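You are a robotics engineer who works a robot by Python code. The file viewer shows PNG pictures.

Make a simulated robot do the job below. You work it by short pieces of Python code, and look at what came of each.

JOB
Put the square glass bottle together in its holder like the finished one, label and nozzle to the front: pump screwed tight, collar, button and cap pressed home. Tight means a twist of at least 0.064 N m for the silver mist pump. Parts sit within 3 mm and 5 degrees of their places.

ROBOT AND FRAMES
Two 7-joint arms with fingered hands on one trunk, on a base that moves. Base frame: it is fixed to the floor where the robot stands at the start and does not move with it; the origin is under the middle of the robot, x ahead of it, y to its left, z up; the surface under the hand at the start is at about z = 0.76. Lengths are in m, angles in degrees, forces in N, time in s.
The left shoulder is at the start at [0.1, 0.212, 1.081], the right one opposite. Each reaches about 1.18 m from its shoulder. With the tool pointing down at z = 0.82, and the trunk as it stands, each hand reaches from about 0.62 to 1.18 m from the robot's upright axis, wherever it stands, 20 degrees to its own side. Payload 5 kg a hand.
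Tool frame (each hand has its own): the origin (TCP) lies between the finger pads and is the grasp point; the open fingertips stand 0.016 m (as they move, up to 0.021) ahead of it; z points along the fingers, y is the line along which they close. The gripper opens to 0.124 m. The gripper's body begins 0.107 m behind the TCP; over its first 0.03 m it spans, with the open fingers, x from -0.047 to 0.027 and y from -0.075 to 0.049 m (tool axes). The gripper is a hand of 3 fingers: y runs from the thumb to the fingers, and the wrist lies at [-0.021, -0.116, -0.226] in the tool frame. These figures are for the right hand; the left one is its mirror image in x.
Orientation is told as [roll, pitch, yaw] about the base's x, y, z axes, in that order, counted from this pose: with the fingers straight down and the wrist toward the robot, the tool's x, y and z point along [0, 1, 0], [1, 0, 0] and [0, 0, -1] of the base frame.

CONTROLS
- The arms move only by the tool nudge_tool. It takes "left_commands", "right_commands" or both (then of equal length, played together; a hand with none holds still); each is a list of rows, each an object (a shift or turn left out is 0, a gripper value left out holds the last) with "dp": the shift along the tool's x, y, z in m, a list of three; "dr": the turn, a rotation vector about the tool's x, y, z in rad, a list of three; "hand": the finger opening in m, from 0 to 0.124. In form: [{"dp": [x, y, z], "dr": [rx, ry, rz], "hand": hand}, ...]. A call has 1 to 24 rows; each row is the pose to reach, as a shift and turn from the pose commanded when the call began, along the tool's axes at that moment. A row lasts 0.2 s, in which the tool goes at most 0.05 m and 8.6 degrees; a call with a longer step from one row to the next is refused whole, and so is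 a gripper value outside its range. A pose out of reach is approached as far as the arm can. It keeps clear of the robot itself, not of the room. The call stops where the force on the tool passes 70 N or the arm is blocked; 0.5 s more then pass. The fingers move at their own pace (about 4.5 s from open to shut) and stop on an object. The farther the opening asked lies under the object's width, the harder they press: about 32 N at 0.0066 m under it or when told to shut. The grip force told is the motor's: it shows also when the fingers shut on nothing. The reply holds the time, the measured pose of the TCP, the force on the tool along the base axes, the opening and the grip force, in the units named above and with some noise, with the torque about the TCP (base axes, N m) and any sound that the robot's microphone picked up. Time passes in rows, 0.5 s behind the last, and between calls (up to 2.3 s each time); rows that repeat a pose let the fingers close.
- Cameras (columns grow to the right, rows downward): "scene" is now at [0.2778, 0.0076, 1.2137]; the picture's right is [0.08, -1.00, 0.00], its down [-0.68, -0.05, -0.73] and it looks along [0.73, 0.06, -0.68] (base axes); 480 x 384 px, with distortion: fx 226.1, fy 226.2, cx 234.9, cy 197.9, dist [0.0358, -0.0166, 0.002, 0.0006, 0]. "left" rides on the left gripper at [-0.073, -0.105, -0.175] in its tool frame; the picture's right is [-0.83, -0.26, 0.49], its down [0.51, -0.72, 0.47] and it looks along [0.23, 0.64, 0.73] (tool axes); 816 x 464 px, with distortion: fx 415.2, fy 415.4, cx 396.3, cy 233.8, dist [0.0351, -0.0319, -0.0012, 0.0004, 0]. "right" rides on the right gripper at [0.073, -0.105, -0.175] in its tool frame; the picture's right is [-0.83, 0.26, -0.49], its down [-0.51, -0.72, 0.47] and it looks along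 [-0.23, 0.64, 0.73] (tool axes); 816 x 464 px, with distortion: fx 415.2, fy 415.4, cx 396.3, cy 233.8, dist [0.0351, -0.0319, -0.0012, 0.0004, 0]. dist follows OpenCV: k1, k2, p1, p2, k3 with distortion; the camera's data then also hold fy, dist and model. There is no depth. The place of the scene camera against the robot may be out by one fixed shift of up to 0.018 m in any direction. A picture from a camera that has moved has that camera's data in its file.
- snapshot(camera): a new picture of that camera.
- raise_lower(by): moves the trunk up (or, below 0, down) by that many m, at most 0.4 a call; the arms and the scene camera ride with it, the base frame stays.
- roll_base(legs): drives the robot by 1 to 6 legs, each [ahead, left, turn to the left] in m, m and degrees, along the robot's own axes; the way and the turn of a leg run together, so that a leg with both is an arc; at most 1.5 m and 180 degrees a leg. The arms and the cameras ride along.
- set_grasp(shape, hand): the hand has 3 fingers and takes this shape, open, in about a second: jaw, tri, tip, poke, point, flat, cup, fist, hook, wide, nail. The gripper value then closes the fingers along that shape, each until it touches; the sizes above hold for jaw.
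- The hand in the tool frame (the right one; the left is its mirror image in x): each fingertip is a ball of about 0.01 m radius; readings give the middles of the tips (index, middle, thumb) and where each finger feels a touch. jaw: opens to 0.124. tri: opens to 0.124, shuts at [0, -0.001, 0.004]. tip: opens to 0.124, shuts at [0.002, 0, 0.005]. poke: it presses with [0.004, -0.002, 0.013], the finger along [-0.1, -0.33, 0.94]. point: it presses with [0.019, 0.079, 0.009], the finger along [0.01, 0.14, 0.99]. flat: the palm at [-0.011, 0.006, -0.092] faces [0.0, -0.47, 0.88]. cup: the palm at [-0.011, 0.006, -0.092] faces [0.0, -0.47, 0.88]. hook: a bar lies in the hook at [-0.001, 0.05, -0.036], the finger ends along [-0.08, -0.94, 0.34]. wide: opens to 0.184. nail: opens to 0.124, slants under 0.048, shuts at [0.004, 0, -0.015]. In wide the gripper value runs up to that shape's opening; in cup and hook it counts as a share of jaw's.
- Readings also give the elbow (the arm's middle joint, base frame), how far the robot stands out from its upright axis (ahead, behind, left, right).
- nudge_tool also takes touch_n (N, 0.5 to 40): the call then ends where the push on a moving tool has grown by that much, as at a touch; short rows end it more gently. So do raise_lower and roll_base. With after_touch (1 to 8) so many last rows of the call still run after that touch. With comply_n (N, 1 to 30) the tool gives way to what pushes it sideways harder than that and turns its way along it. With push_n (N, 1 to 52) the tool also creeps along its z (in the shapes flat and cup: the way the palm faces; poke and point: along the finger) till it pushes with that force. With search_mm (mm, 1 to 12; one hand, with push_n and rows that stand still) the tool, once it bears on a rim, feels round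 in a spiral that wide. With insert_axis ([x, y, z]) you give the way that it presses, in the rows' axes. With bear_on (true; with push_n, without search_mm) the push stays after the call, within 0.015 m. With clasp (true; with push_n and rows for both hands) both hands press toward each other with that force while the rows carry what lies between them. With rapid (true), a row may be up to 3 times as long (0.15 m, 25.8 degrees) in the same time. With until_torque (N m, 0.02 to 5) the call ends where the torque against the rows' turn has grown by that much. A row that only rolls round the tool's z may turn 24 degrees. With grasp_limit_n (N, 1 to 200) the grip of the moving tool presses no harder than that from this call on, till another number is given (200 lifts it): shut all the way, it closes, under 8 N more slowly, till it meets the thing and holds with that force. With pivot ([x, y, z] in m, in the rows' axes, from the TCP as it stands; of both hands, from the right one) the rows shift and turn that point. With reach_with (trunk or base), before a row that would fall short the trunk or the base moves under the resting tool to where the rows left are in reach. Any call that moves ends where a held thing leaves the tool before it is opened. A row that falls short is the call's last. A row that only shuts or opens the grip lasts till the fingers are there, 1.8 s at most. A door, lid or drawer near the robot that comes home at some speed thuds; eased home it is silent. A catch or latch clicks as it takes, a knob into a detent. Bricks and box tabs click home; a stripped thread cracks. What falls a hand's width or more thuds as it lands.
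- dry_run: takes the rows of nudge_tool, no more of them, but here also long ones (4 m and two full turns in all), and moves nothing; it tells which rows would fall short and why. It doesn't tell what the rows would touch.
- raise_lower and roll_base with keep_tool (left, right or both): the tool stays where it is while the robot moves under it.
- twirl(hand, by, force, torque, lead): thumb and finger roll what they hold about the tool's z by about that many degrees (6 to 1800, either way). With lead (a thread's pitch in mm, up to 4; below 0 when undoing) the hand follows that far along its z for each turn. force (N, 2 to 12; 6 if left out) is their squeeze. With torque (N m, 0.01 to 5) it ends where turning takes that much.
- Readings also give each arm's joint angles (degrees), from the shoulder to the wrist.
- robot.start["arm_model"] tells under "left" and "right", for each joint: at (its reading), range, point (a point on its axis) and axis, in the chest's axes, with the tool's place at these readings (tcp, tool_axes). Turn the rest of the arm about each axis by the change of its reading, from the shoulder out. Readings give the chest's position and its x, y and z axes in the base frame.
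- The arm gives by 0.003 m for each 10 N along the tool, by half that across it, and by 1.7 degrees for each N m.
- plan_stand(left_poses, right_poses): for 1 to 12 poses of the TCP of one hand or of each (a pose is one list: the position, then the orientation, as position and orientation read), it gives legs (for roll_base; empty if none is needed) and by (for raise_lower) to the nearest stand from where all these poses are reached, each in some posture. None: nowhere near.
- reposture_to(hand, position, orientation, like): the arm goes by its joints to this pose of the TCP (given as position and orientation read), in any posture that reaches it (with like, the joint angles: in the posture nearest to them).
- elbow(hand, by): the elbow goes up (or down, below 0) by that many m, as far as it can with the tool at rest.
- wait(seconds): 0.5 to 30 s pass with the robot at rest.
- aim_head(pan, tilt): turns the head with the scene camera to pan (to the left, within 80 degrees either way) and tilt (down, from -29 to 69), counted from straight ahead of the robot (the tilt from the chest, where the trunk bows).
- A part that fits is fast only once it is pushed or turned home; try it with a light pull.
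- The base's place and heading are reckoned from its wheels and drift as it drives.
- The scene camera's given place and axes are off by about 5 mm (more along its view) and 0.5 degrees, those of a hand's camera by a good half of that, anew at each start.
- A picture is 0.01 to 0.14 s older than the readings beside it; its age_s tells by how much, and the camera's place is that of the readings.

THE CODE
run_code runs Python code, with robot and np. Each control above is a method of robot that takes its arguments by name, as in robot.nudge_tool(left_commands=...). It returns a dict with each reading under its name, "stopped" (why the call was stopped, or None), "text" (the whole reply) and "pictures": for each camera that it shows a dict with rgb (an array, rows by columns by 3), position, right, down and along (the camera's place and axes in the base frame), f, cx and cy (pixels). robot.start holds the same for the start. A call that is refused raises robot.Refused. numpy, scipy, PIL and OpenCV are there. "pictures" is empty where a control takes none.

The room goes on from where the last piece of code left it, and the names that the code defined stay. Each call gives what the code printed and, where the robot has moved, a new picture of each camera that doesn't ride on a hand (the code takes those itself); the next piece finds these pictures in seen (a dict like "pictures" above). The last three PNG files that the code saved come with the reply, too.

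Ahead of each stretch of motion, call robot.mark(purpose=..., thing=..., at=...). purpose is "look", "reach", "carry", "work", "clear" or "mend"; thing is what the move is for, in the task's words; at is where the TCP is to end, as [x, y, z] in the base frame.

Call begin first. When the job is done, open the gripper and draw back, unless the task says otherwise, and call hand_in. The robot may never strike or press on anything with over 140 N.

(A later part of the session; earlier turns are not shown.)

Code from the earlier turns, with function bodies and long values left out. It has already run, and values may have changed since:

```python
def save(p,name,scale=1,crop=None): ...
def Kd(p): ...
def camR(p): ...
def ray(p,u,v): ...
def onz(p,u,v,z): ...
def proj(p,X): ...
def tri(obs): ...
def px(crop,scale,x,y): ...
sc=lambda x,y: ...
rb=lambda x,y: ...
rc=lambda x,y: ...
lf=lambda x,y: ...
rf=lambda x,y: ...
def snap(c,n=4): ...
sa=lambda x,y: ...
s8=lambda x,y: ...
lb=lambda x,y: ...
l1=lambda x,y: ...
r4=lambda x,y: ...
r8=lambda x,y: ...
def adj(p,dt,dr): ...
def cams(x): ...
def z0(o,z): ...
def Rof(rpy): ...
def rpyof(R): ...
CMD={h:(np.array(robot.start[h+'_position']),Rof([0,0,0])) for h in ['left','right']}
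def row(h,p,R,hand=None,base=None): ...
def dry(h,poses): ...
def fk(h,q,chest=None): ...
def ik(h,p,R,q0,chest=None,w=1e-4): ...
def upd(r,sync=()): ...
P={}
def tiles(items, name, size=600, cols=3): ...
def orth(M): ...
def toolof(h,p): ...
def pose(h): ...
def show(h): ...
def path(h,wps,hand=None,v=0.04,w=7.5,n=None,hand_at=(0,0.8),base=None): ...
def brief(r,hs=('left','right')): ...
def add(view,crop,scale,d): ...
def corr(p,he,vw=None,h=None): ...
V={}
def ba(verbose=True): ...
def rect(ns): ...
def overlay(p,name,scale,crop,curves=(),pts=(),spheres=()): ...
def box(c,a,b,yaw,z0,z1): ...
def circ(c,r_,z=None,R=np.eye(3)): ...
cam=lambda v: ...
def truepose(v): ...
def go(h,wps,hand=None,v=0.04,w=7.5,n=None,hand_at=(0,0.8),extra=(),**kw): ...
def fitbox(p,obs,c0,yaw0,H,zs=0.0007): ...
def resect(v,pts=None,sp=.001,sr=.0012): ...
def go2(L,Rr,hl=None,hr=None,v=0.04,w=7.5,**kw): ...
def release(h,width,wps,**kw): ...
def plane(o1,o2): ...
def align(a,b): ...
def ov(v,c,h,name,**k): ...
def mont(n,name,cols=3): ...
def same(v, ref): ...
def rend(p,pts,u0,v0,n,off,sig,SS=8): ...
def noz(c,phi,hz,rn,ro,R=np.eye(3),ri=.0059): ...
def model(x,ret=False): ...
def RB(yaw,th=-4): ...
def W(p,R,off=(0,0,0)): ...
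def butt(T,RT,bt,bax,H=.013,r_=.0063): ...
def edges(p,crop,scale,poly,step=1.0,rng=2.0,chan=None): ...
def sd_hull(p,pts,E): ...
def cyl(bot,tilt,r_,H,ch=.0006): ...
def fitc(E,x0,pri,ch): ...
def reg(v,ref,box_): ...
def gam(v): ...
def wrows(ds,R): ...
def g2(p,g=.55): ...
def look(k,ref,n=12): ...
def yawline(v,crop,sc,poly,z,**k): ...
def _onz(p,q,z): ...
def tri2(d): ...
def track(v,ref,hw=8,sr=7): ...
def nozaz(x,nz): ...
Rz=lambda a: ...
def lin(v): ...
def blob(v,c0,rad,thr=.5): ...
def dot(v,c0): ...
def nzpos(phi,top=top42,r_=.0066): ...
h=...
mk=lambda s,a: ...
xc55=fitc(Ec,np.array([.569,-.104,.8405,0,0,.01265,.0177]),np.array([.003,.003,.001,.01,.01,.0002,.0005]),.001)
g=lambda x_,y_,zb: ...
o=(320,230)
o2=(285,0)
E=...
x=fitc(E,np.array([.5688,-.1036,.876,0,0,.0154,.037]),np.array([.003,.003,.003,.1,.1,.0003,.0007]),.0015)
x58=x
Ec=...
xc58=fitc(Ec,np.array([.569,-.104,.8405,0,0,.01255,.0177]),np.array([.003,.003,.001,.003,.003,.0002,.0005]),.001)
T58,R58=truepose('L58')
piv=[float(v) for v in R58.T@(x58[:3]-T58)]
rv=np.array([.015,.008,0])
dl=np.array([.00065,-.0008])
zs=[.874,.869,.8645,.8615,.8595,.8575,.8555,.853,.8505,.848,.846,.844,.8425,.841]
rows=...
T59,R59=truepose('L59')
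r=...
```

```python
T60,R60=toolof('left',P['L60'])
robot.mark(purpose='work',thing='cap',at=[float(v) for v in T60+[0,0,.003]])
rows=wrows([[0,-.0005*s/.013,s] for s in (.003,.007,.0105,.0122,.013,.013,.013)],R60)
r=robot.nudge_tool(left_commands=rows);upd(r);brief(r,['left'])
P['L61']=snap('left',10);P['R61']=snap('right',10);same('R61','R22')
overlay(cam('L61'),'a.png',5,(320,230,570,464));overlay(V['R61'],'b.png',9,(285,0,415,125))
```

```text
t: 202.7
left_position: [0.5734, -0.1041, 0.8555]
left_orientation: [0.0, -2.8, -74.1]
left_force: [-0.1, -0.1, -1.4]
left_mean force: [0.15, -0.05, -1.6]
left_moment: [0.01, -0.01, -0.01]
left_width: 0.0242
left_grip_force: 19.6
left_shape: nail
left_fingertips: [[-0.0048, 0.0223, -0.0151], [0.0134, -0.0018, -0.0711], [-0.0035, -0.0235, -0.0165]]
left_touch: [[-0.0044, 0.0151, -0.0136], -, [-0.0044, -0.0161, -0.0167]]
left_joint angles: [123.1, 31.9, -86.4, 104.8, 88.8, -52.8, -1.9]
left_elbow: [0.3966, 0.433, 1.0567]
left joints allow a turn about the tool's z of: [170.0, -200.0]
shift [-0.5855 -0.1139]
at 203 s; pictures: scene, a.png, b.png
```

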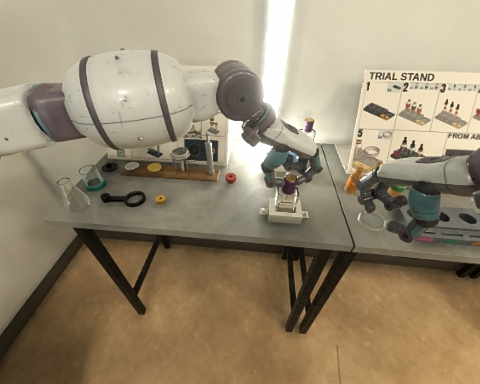

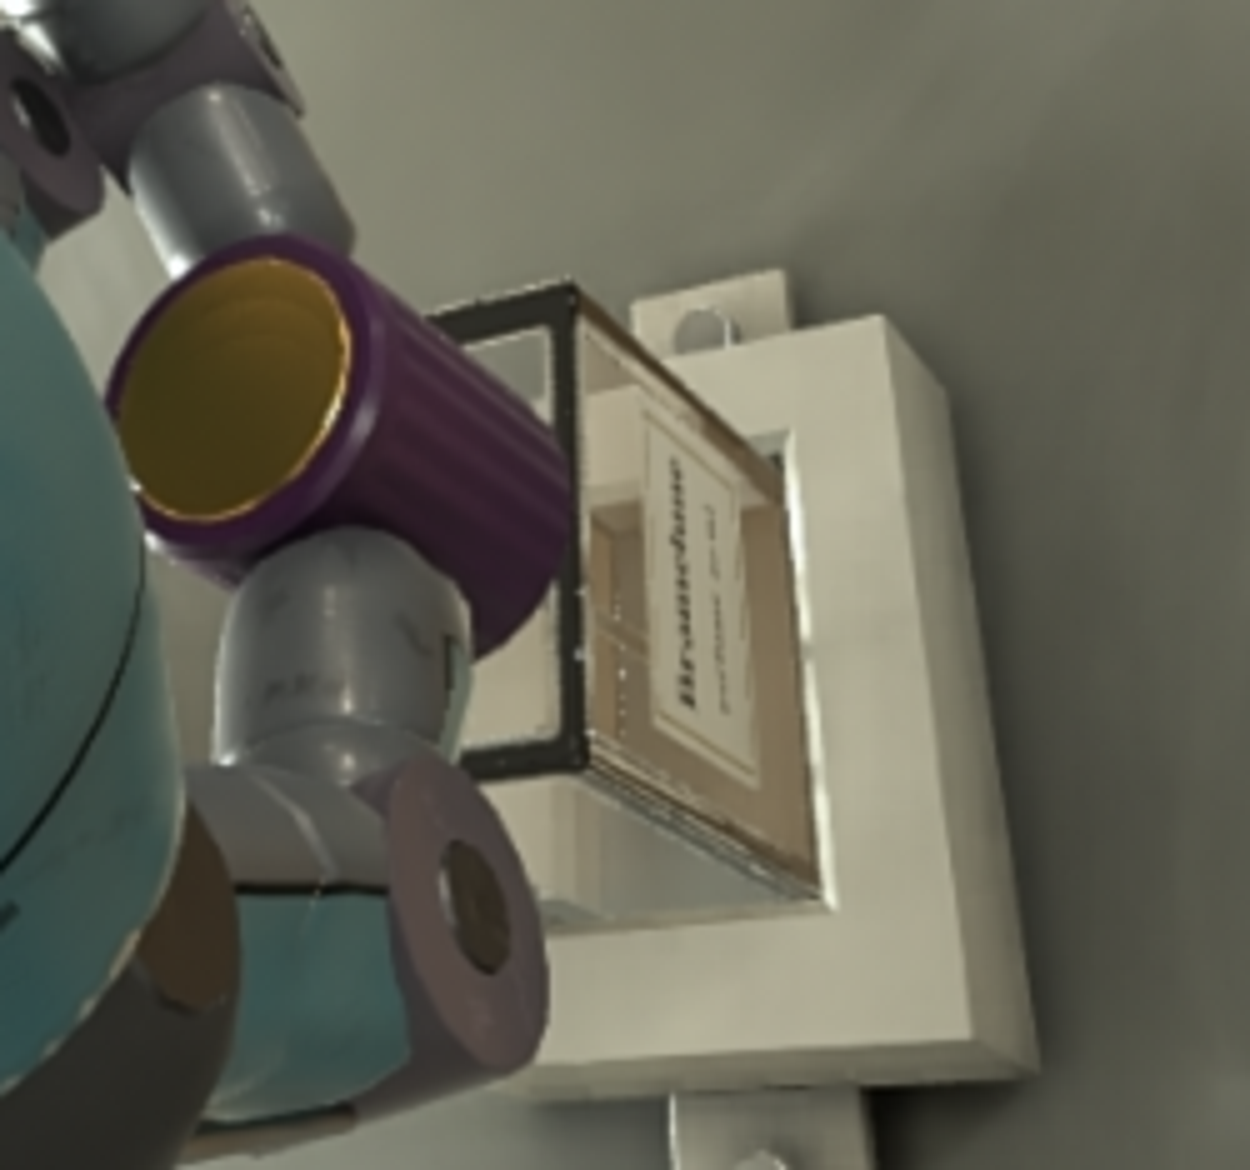

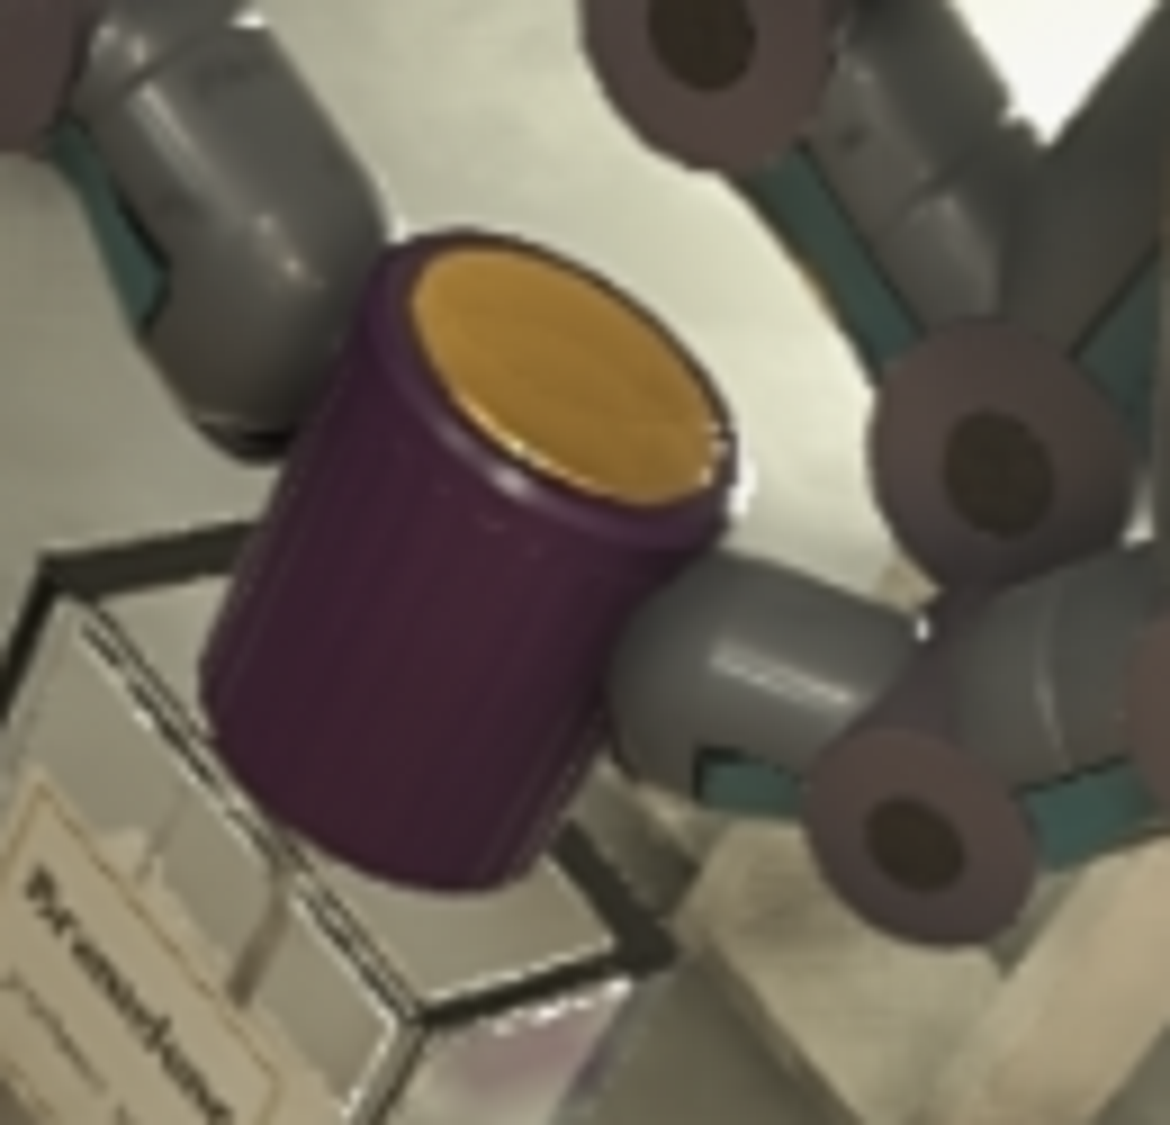

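```python
add('L61',(320,230),5,{'hNL':(971,1037),'hNR':(881,314),'pNL':(837,911),'pNR':(792,429),'ht2':(784,267),'ht1':(631,300)})
resect('L61')
print('bottle yaw',yawline('L61',(320,230),5,[(553,345),(556,415)],.8428,rng=1.5),yawline('L61',(320,230),5,[(575,340),(586,720)],.8428,rng=1.5),yawline('L61',(320,230),5,[(742,500),(761,775)],.803,rng=1.2),'holder',yawline('L61',(320,230),5,[(885,345),(967,1010)],.7863,rng=1.5))
print('R',yawline('R61',(285,0),9,[(75,625),(385,1015)],.8420,rng=1.2),yawline('R55',(285,0),9,[(62,655),(378,1045)],.8388,rng=1.2))
```

```text
L61 corr [-0.7 -1.1  0.3  0.1  0.1  0.3] cost 3.5 [ 0.5739 -0.1039  0.8548] [ -0.02  -2.7  -74.05]
bottle yaw (np.float64(-1.56), np.float64(0.5565), np.float64(0.04)) (np.float64(-1.69), np.float64(0.5538), np.float64(0.08)) (np.float64(-1.38), np.float64(0.5517), np.float64(0.17)) holder (np.float64(-1.69), np.float64(0.537), np.float64(0.09))
R (np.float64(-1.58), np.float64(0.5526), np.float64(0.35)) (np.float64(-0.28), np.float64(0.5525), np.float64(0.31))
at 203 s; pictures: none, as the robot has not moved
```

```python
T61,R61=truepose('L61')
robot.mark(purpose='carry',thing='square glass bottle',at=[float(v) for v in T61+[0,0,-.003]])
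r=robot.nudge_tool(left_commands=wrows([[-.0001,0,-.0015],[-.0002,0,-.003],[-.0002,0,-.004]],R61));upd(r);print(r['left_force'])
CMD['left']=(T61+[-.0002,0,-.0032],R61);T=CMD['left'][0]
wps=[W(T+[0,0,.036],R61),W(T+[-.012,.035,.07],R61),W([.52,.08,.94],RB(-62,-2))]
robot.mark(purpose='clear',thing='cap',at=wps[-1][:3])
r=release('left',0.047,wps,v=0.022)
P['L62']=snap('left',10);P['R62']=snap('right',12);same('R62','R22');P['S62']=snap('scene',8)
save(P['L62'],'a.png',1.5);overlay(V['R62'],'b.png',5,(200,10,430,240));save(P['S62'],'c.png',2.5)
```

```text
[0.1, 0.9, 2.4]
t: 208.1
left_position: [0.5191, 0.0795, 0.9398]
left_orientation: [-0.2, -1.6, -62.1]
left_force: [0.8, 0.9, -0.1]
left_moment: [0.02, 0.01, 0.0]
left_width: 0.0481
left_grip_force: 0.0
left_shape: nail
left_fingertips: [[-0.0034, 0.0333, -0.0143], [0.014, -0.005, -0.0574], [-0.0021, -0.0347, -0.0161]]
left_joint angles: [128.9, 54.9, -82.0, 120.6, 93.6, -59.2, 4.6]
left_elbow: [0.2751, 0.5832, 1.0979]
left joints allow a turn about the tool's z of: [180.0, -170.0]
shift [-0.2679 -0.2595]
at 208 s; pictures: scene, a.png, b.png, c.png
```

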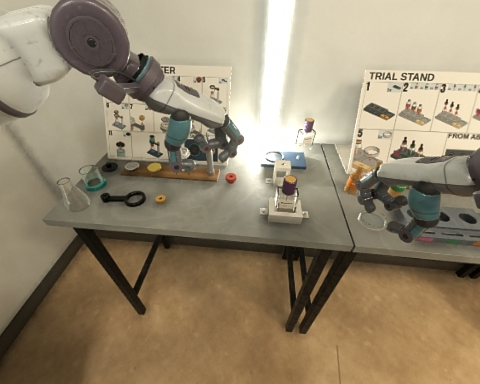

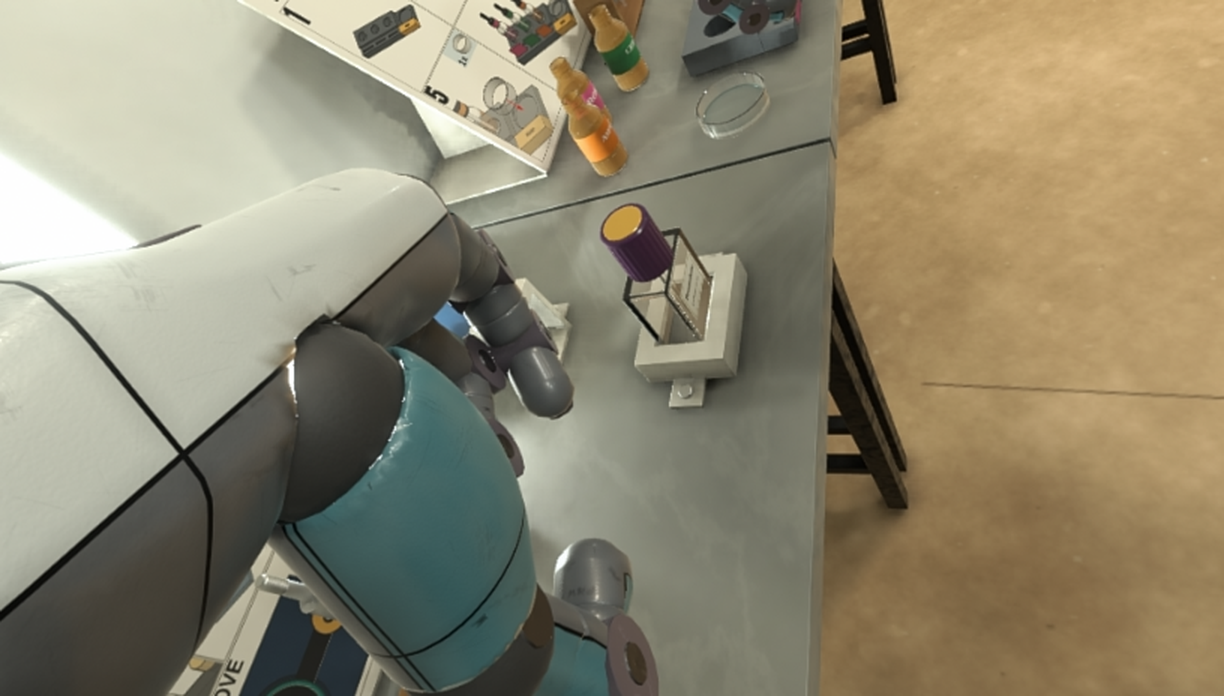

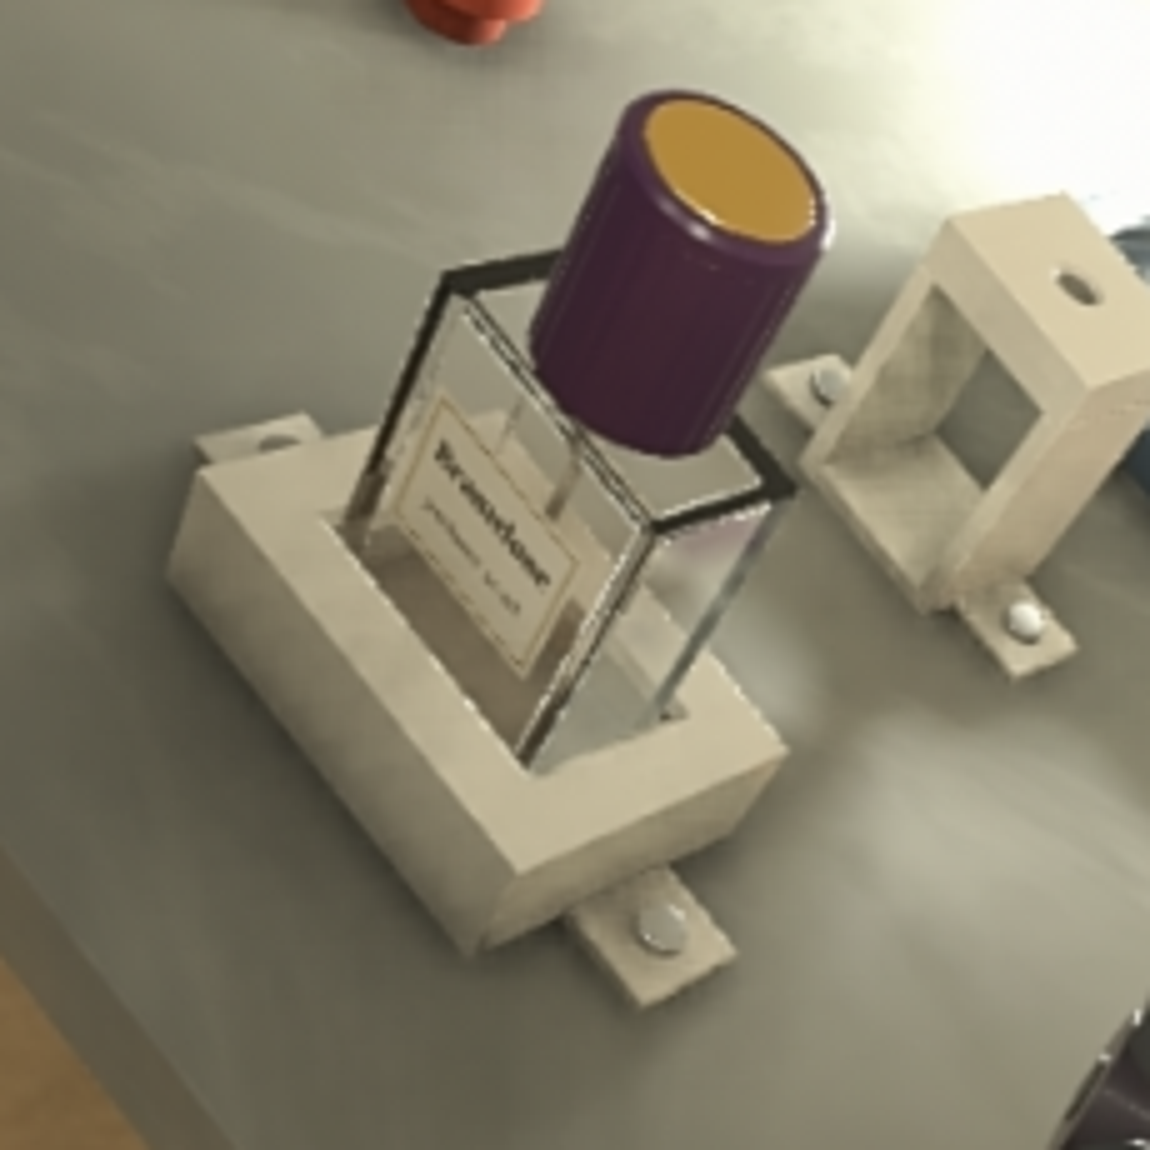

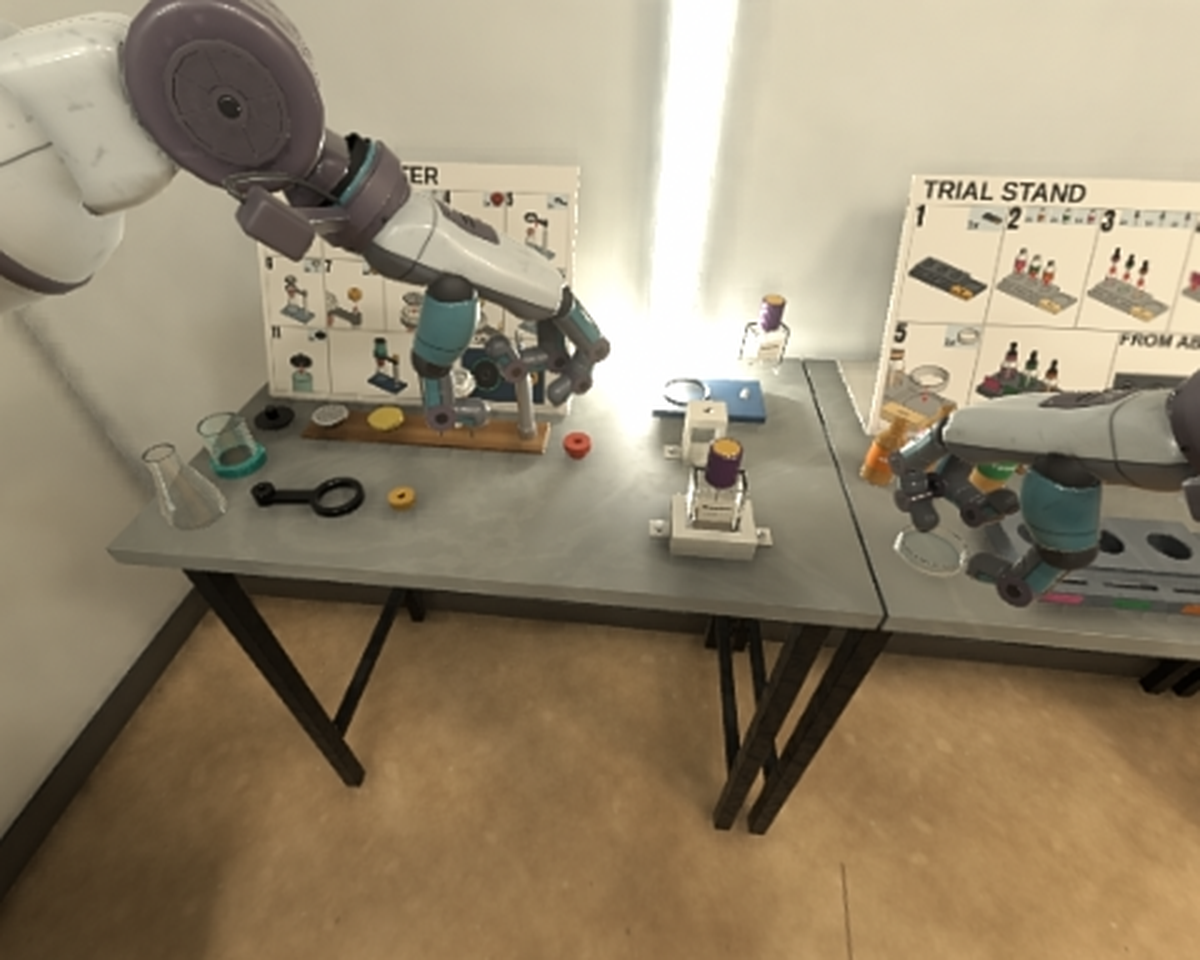

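```python
o=(200,10)
E={'R62':np.r_[edges(P['R62'],o,5,[(562,245),(622,118),(650,95),(690,90),(745,108),(795,150),(825,200)],rng=1.5),edges(P['R62'],o,5,[(818,258),(742,400)],rng=1.5),edges(P['R62'],o,5,[(718,438),(695,455),(655,458),(605,440)],rng=1.5),edges(P['R62'],o,5,[(533,355),(530,325),(545,285)],rng=1.5)]}
x=fitc(E,np.array([.5688,-.104,.841,0,0,.0155,.0375]),np.array([.0007,.0007,.003,.05,.05,.0002,.001]),.0015)
print('cap top z',x[2]+x[6],'expected',.8784)
print('bottle yaw',yawline('R62',o,5,[(462,315),(632,528)],.8388,rng=1.2),'holder',yawline('R62',o,5,[(215,485),(505,855)],.7863,rng=1.2))
h=reg('R62','R42',(230,150,370,215));print('bottle px vs. square pose',np.round(reg('R62','R42',(282,58,302,80))-h,2),np.round(reg('R62','R42',(318,105,345,128))-h,2))
save(robot.start['pictures']['scene'],'a.png',2);save(P['scene1'],'b.png',2.5)
```

```text
[ 568.55 -103.64  842.13   -2.44    0.58   15.59   38.08] [ 0.65  0.39  0.61 15.61  9.92  0.06  0.18] 4.8
cap top z 0.880208445244947 expected 0.8784
bottle yaw (np.float64(-1.93), np.float64(0.553), np.float64(0.29)) holder (np.float64(-1.83), np.float64(0.5367), np.float64(0.07))
Traceback (most recent call last):
  File "code117", line 6, in <module>
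    h=reg('R62','R42',(230,150,370,215));print('bottle px vs. square pose',np.round(reg('R62','R42',(282,58,302,80))-h,2),np.round(reg('R62','R42',(318,105,345,128))-h,2))
                                                                                                                                   ~~~^^^^^^^^^^^^^^^^^^^^^^^^^^^^^^^
  File "code68", line 8, in reg
    cv2.findTransformECC(hp(A),hp(B),Wm,cv2.MOTION_TRANSLATION,(3,200,1e-6),None,1);return Wm[:,2]
    ~~~~~~~~~~~~~~~~~~~~^^^^^^^^^^^^^^^^^^^^^^^^^^^^^^^^^^^^^^^^^^^^^^^^^^^^^^^^^^^
cv2.error: OpenCV(4.12.0) /io/opencv/modules/video/src/ecc.cpp:589: error: (-7:Iterations do not converge) The algorithm stopped before its convergence. The correlation is going to be minimized. Images may be uncorrelated or non-overlapped in function 'findTransformECC'
at 208 s; pictures: none, as the robot has not moved
```

```python
save(robot.start['pictures']['scene'],'a.png',2);save(P['scene1'],'b.png',2.5)
```

```text
at 208 s; pictures: a.png, b.png
```

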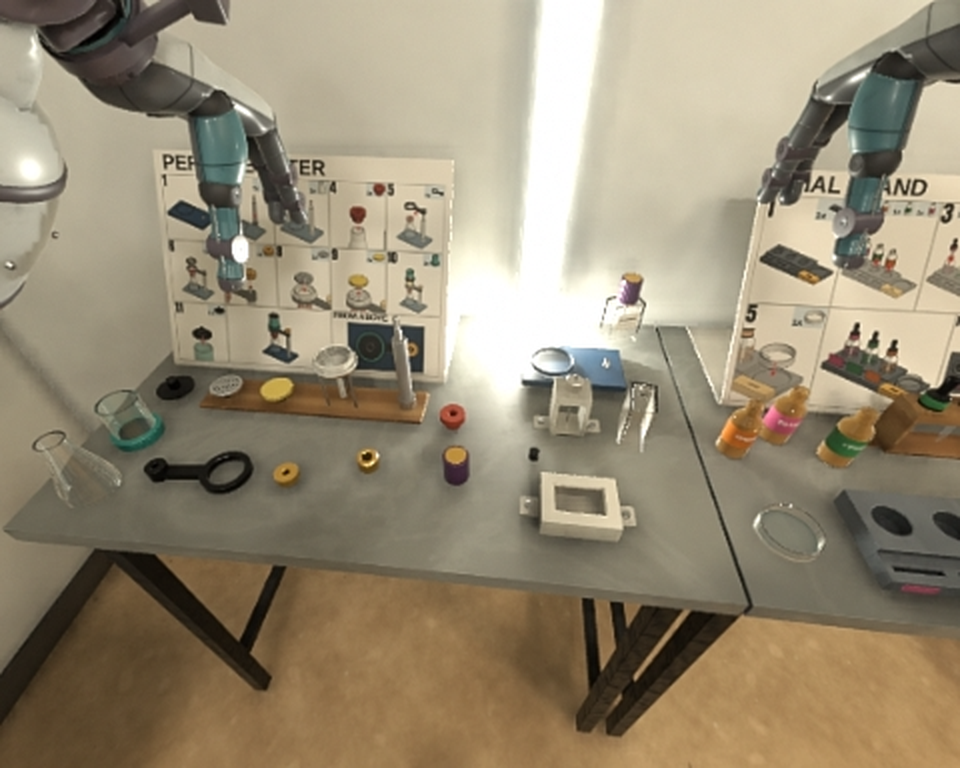

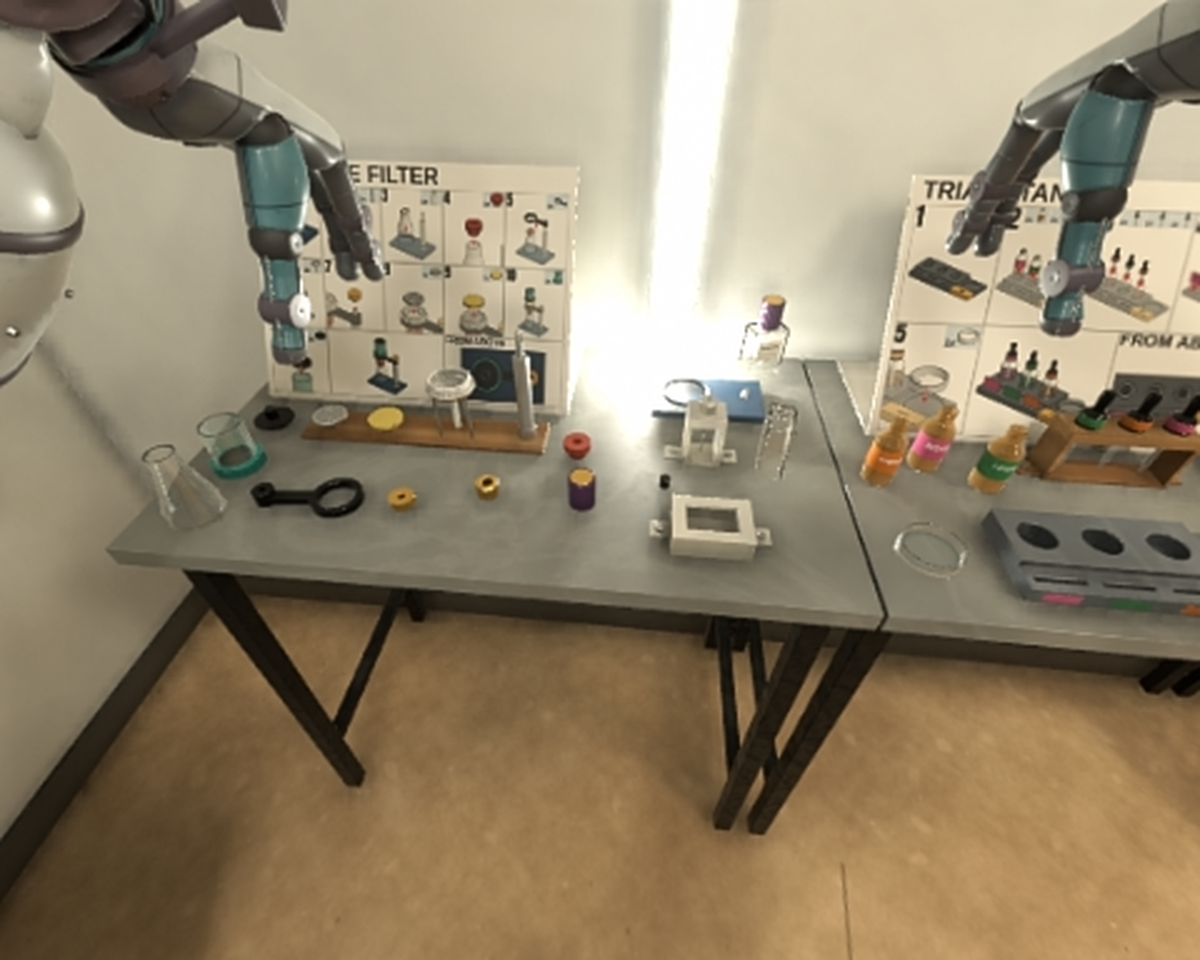

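Request:
hand_in()

```text
Handed in.
```

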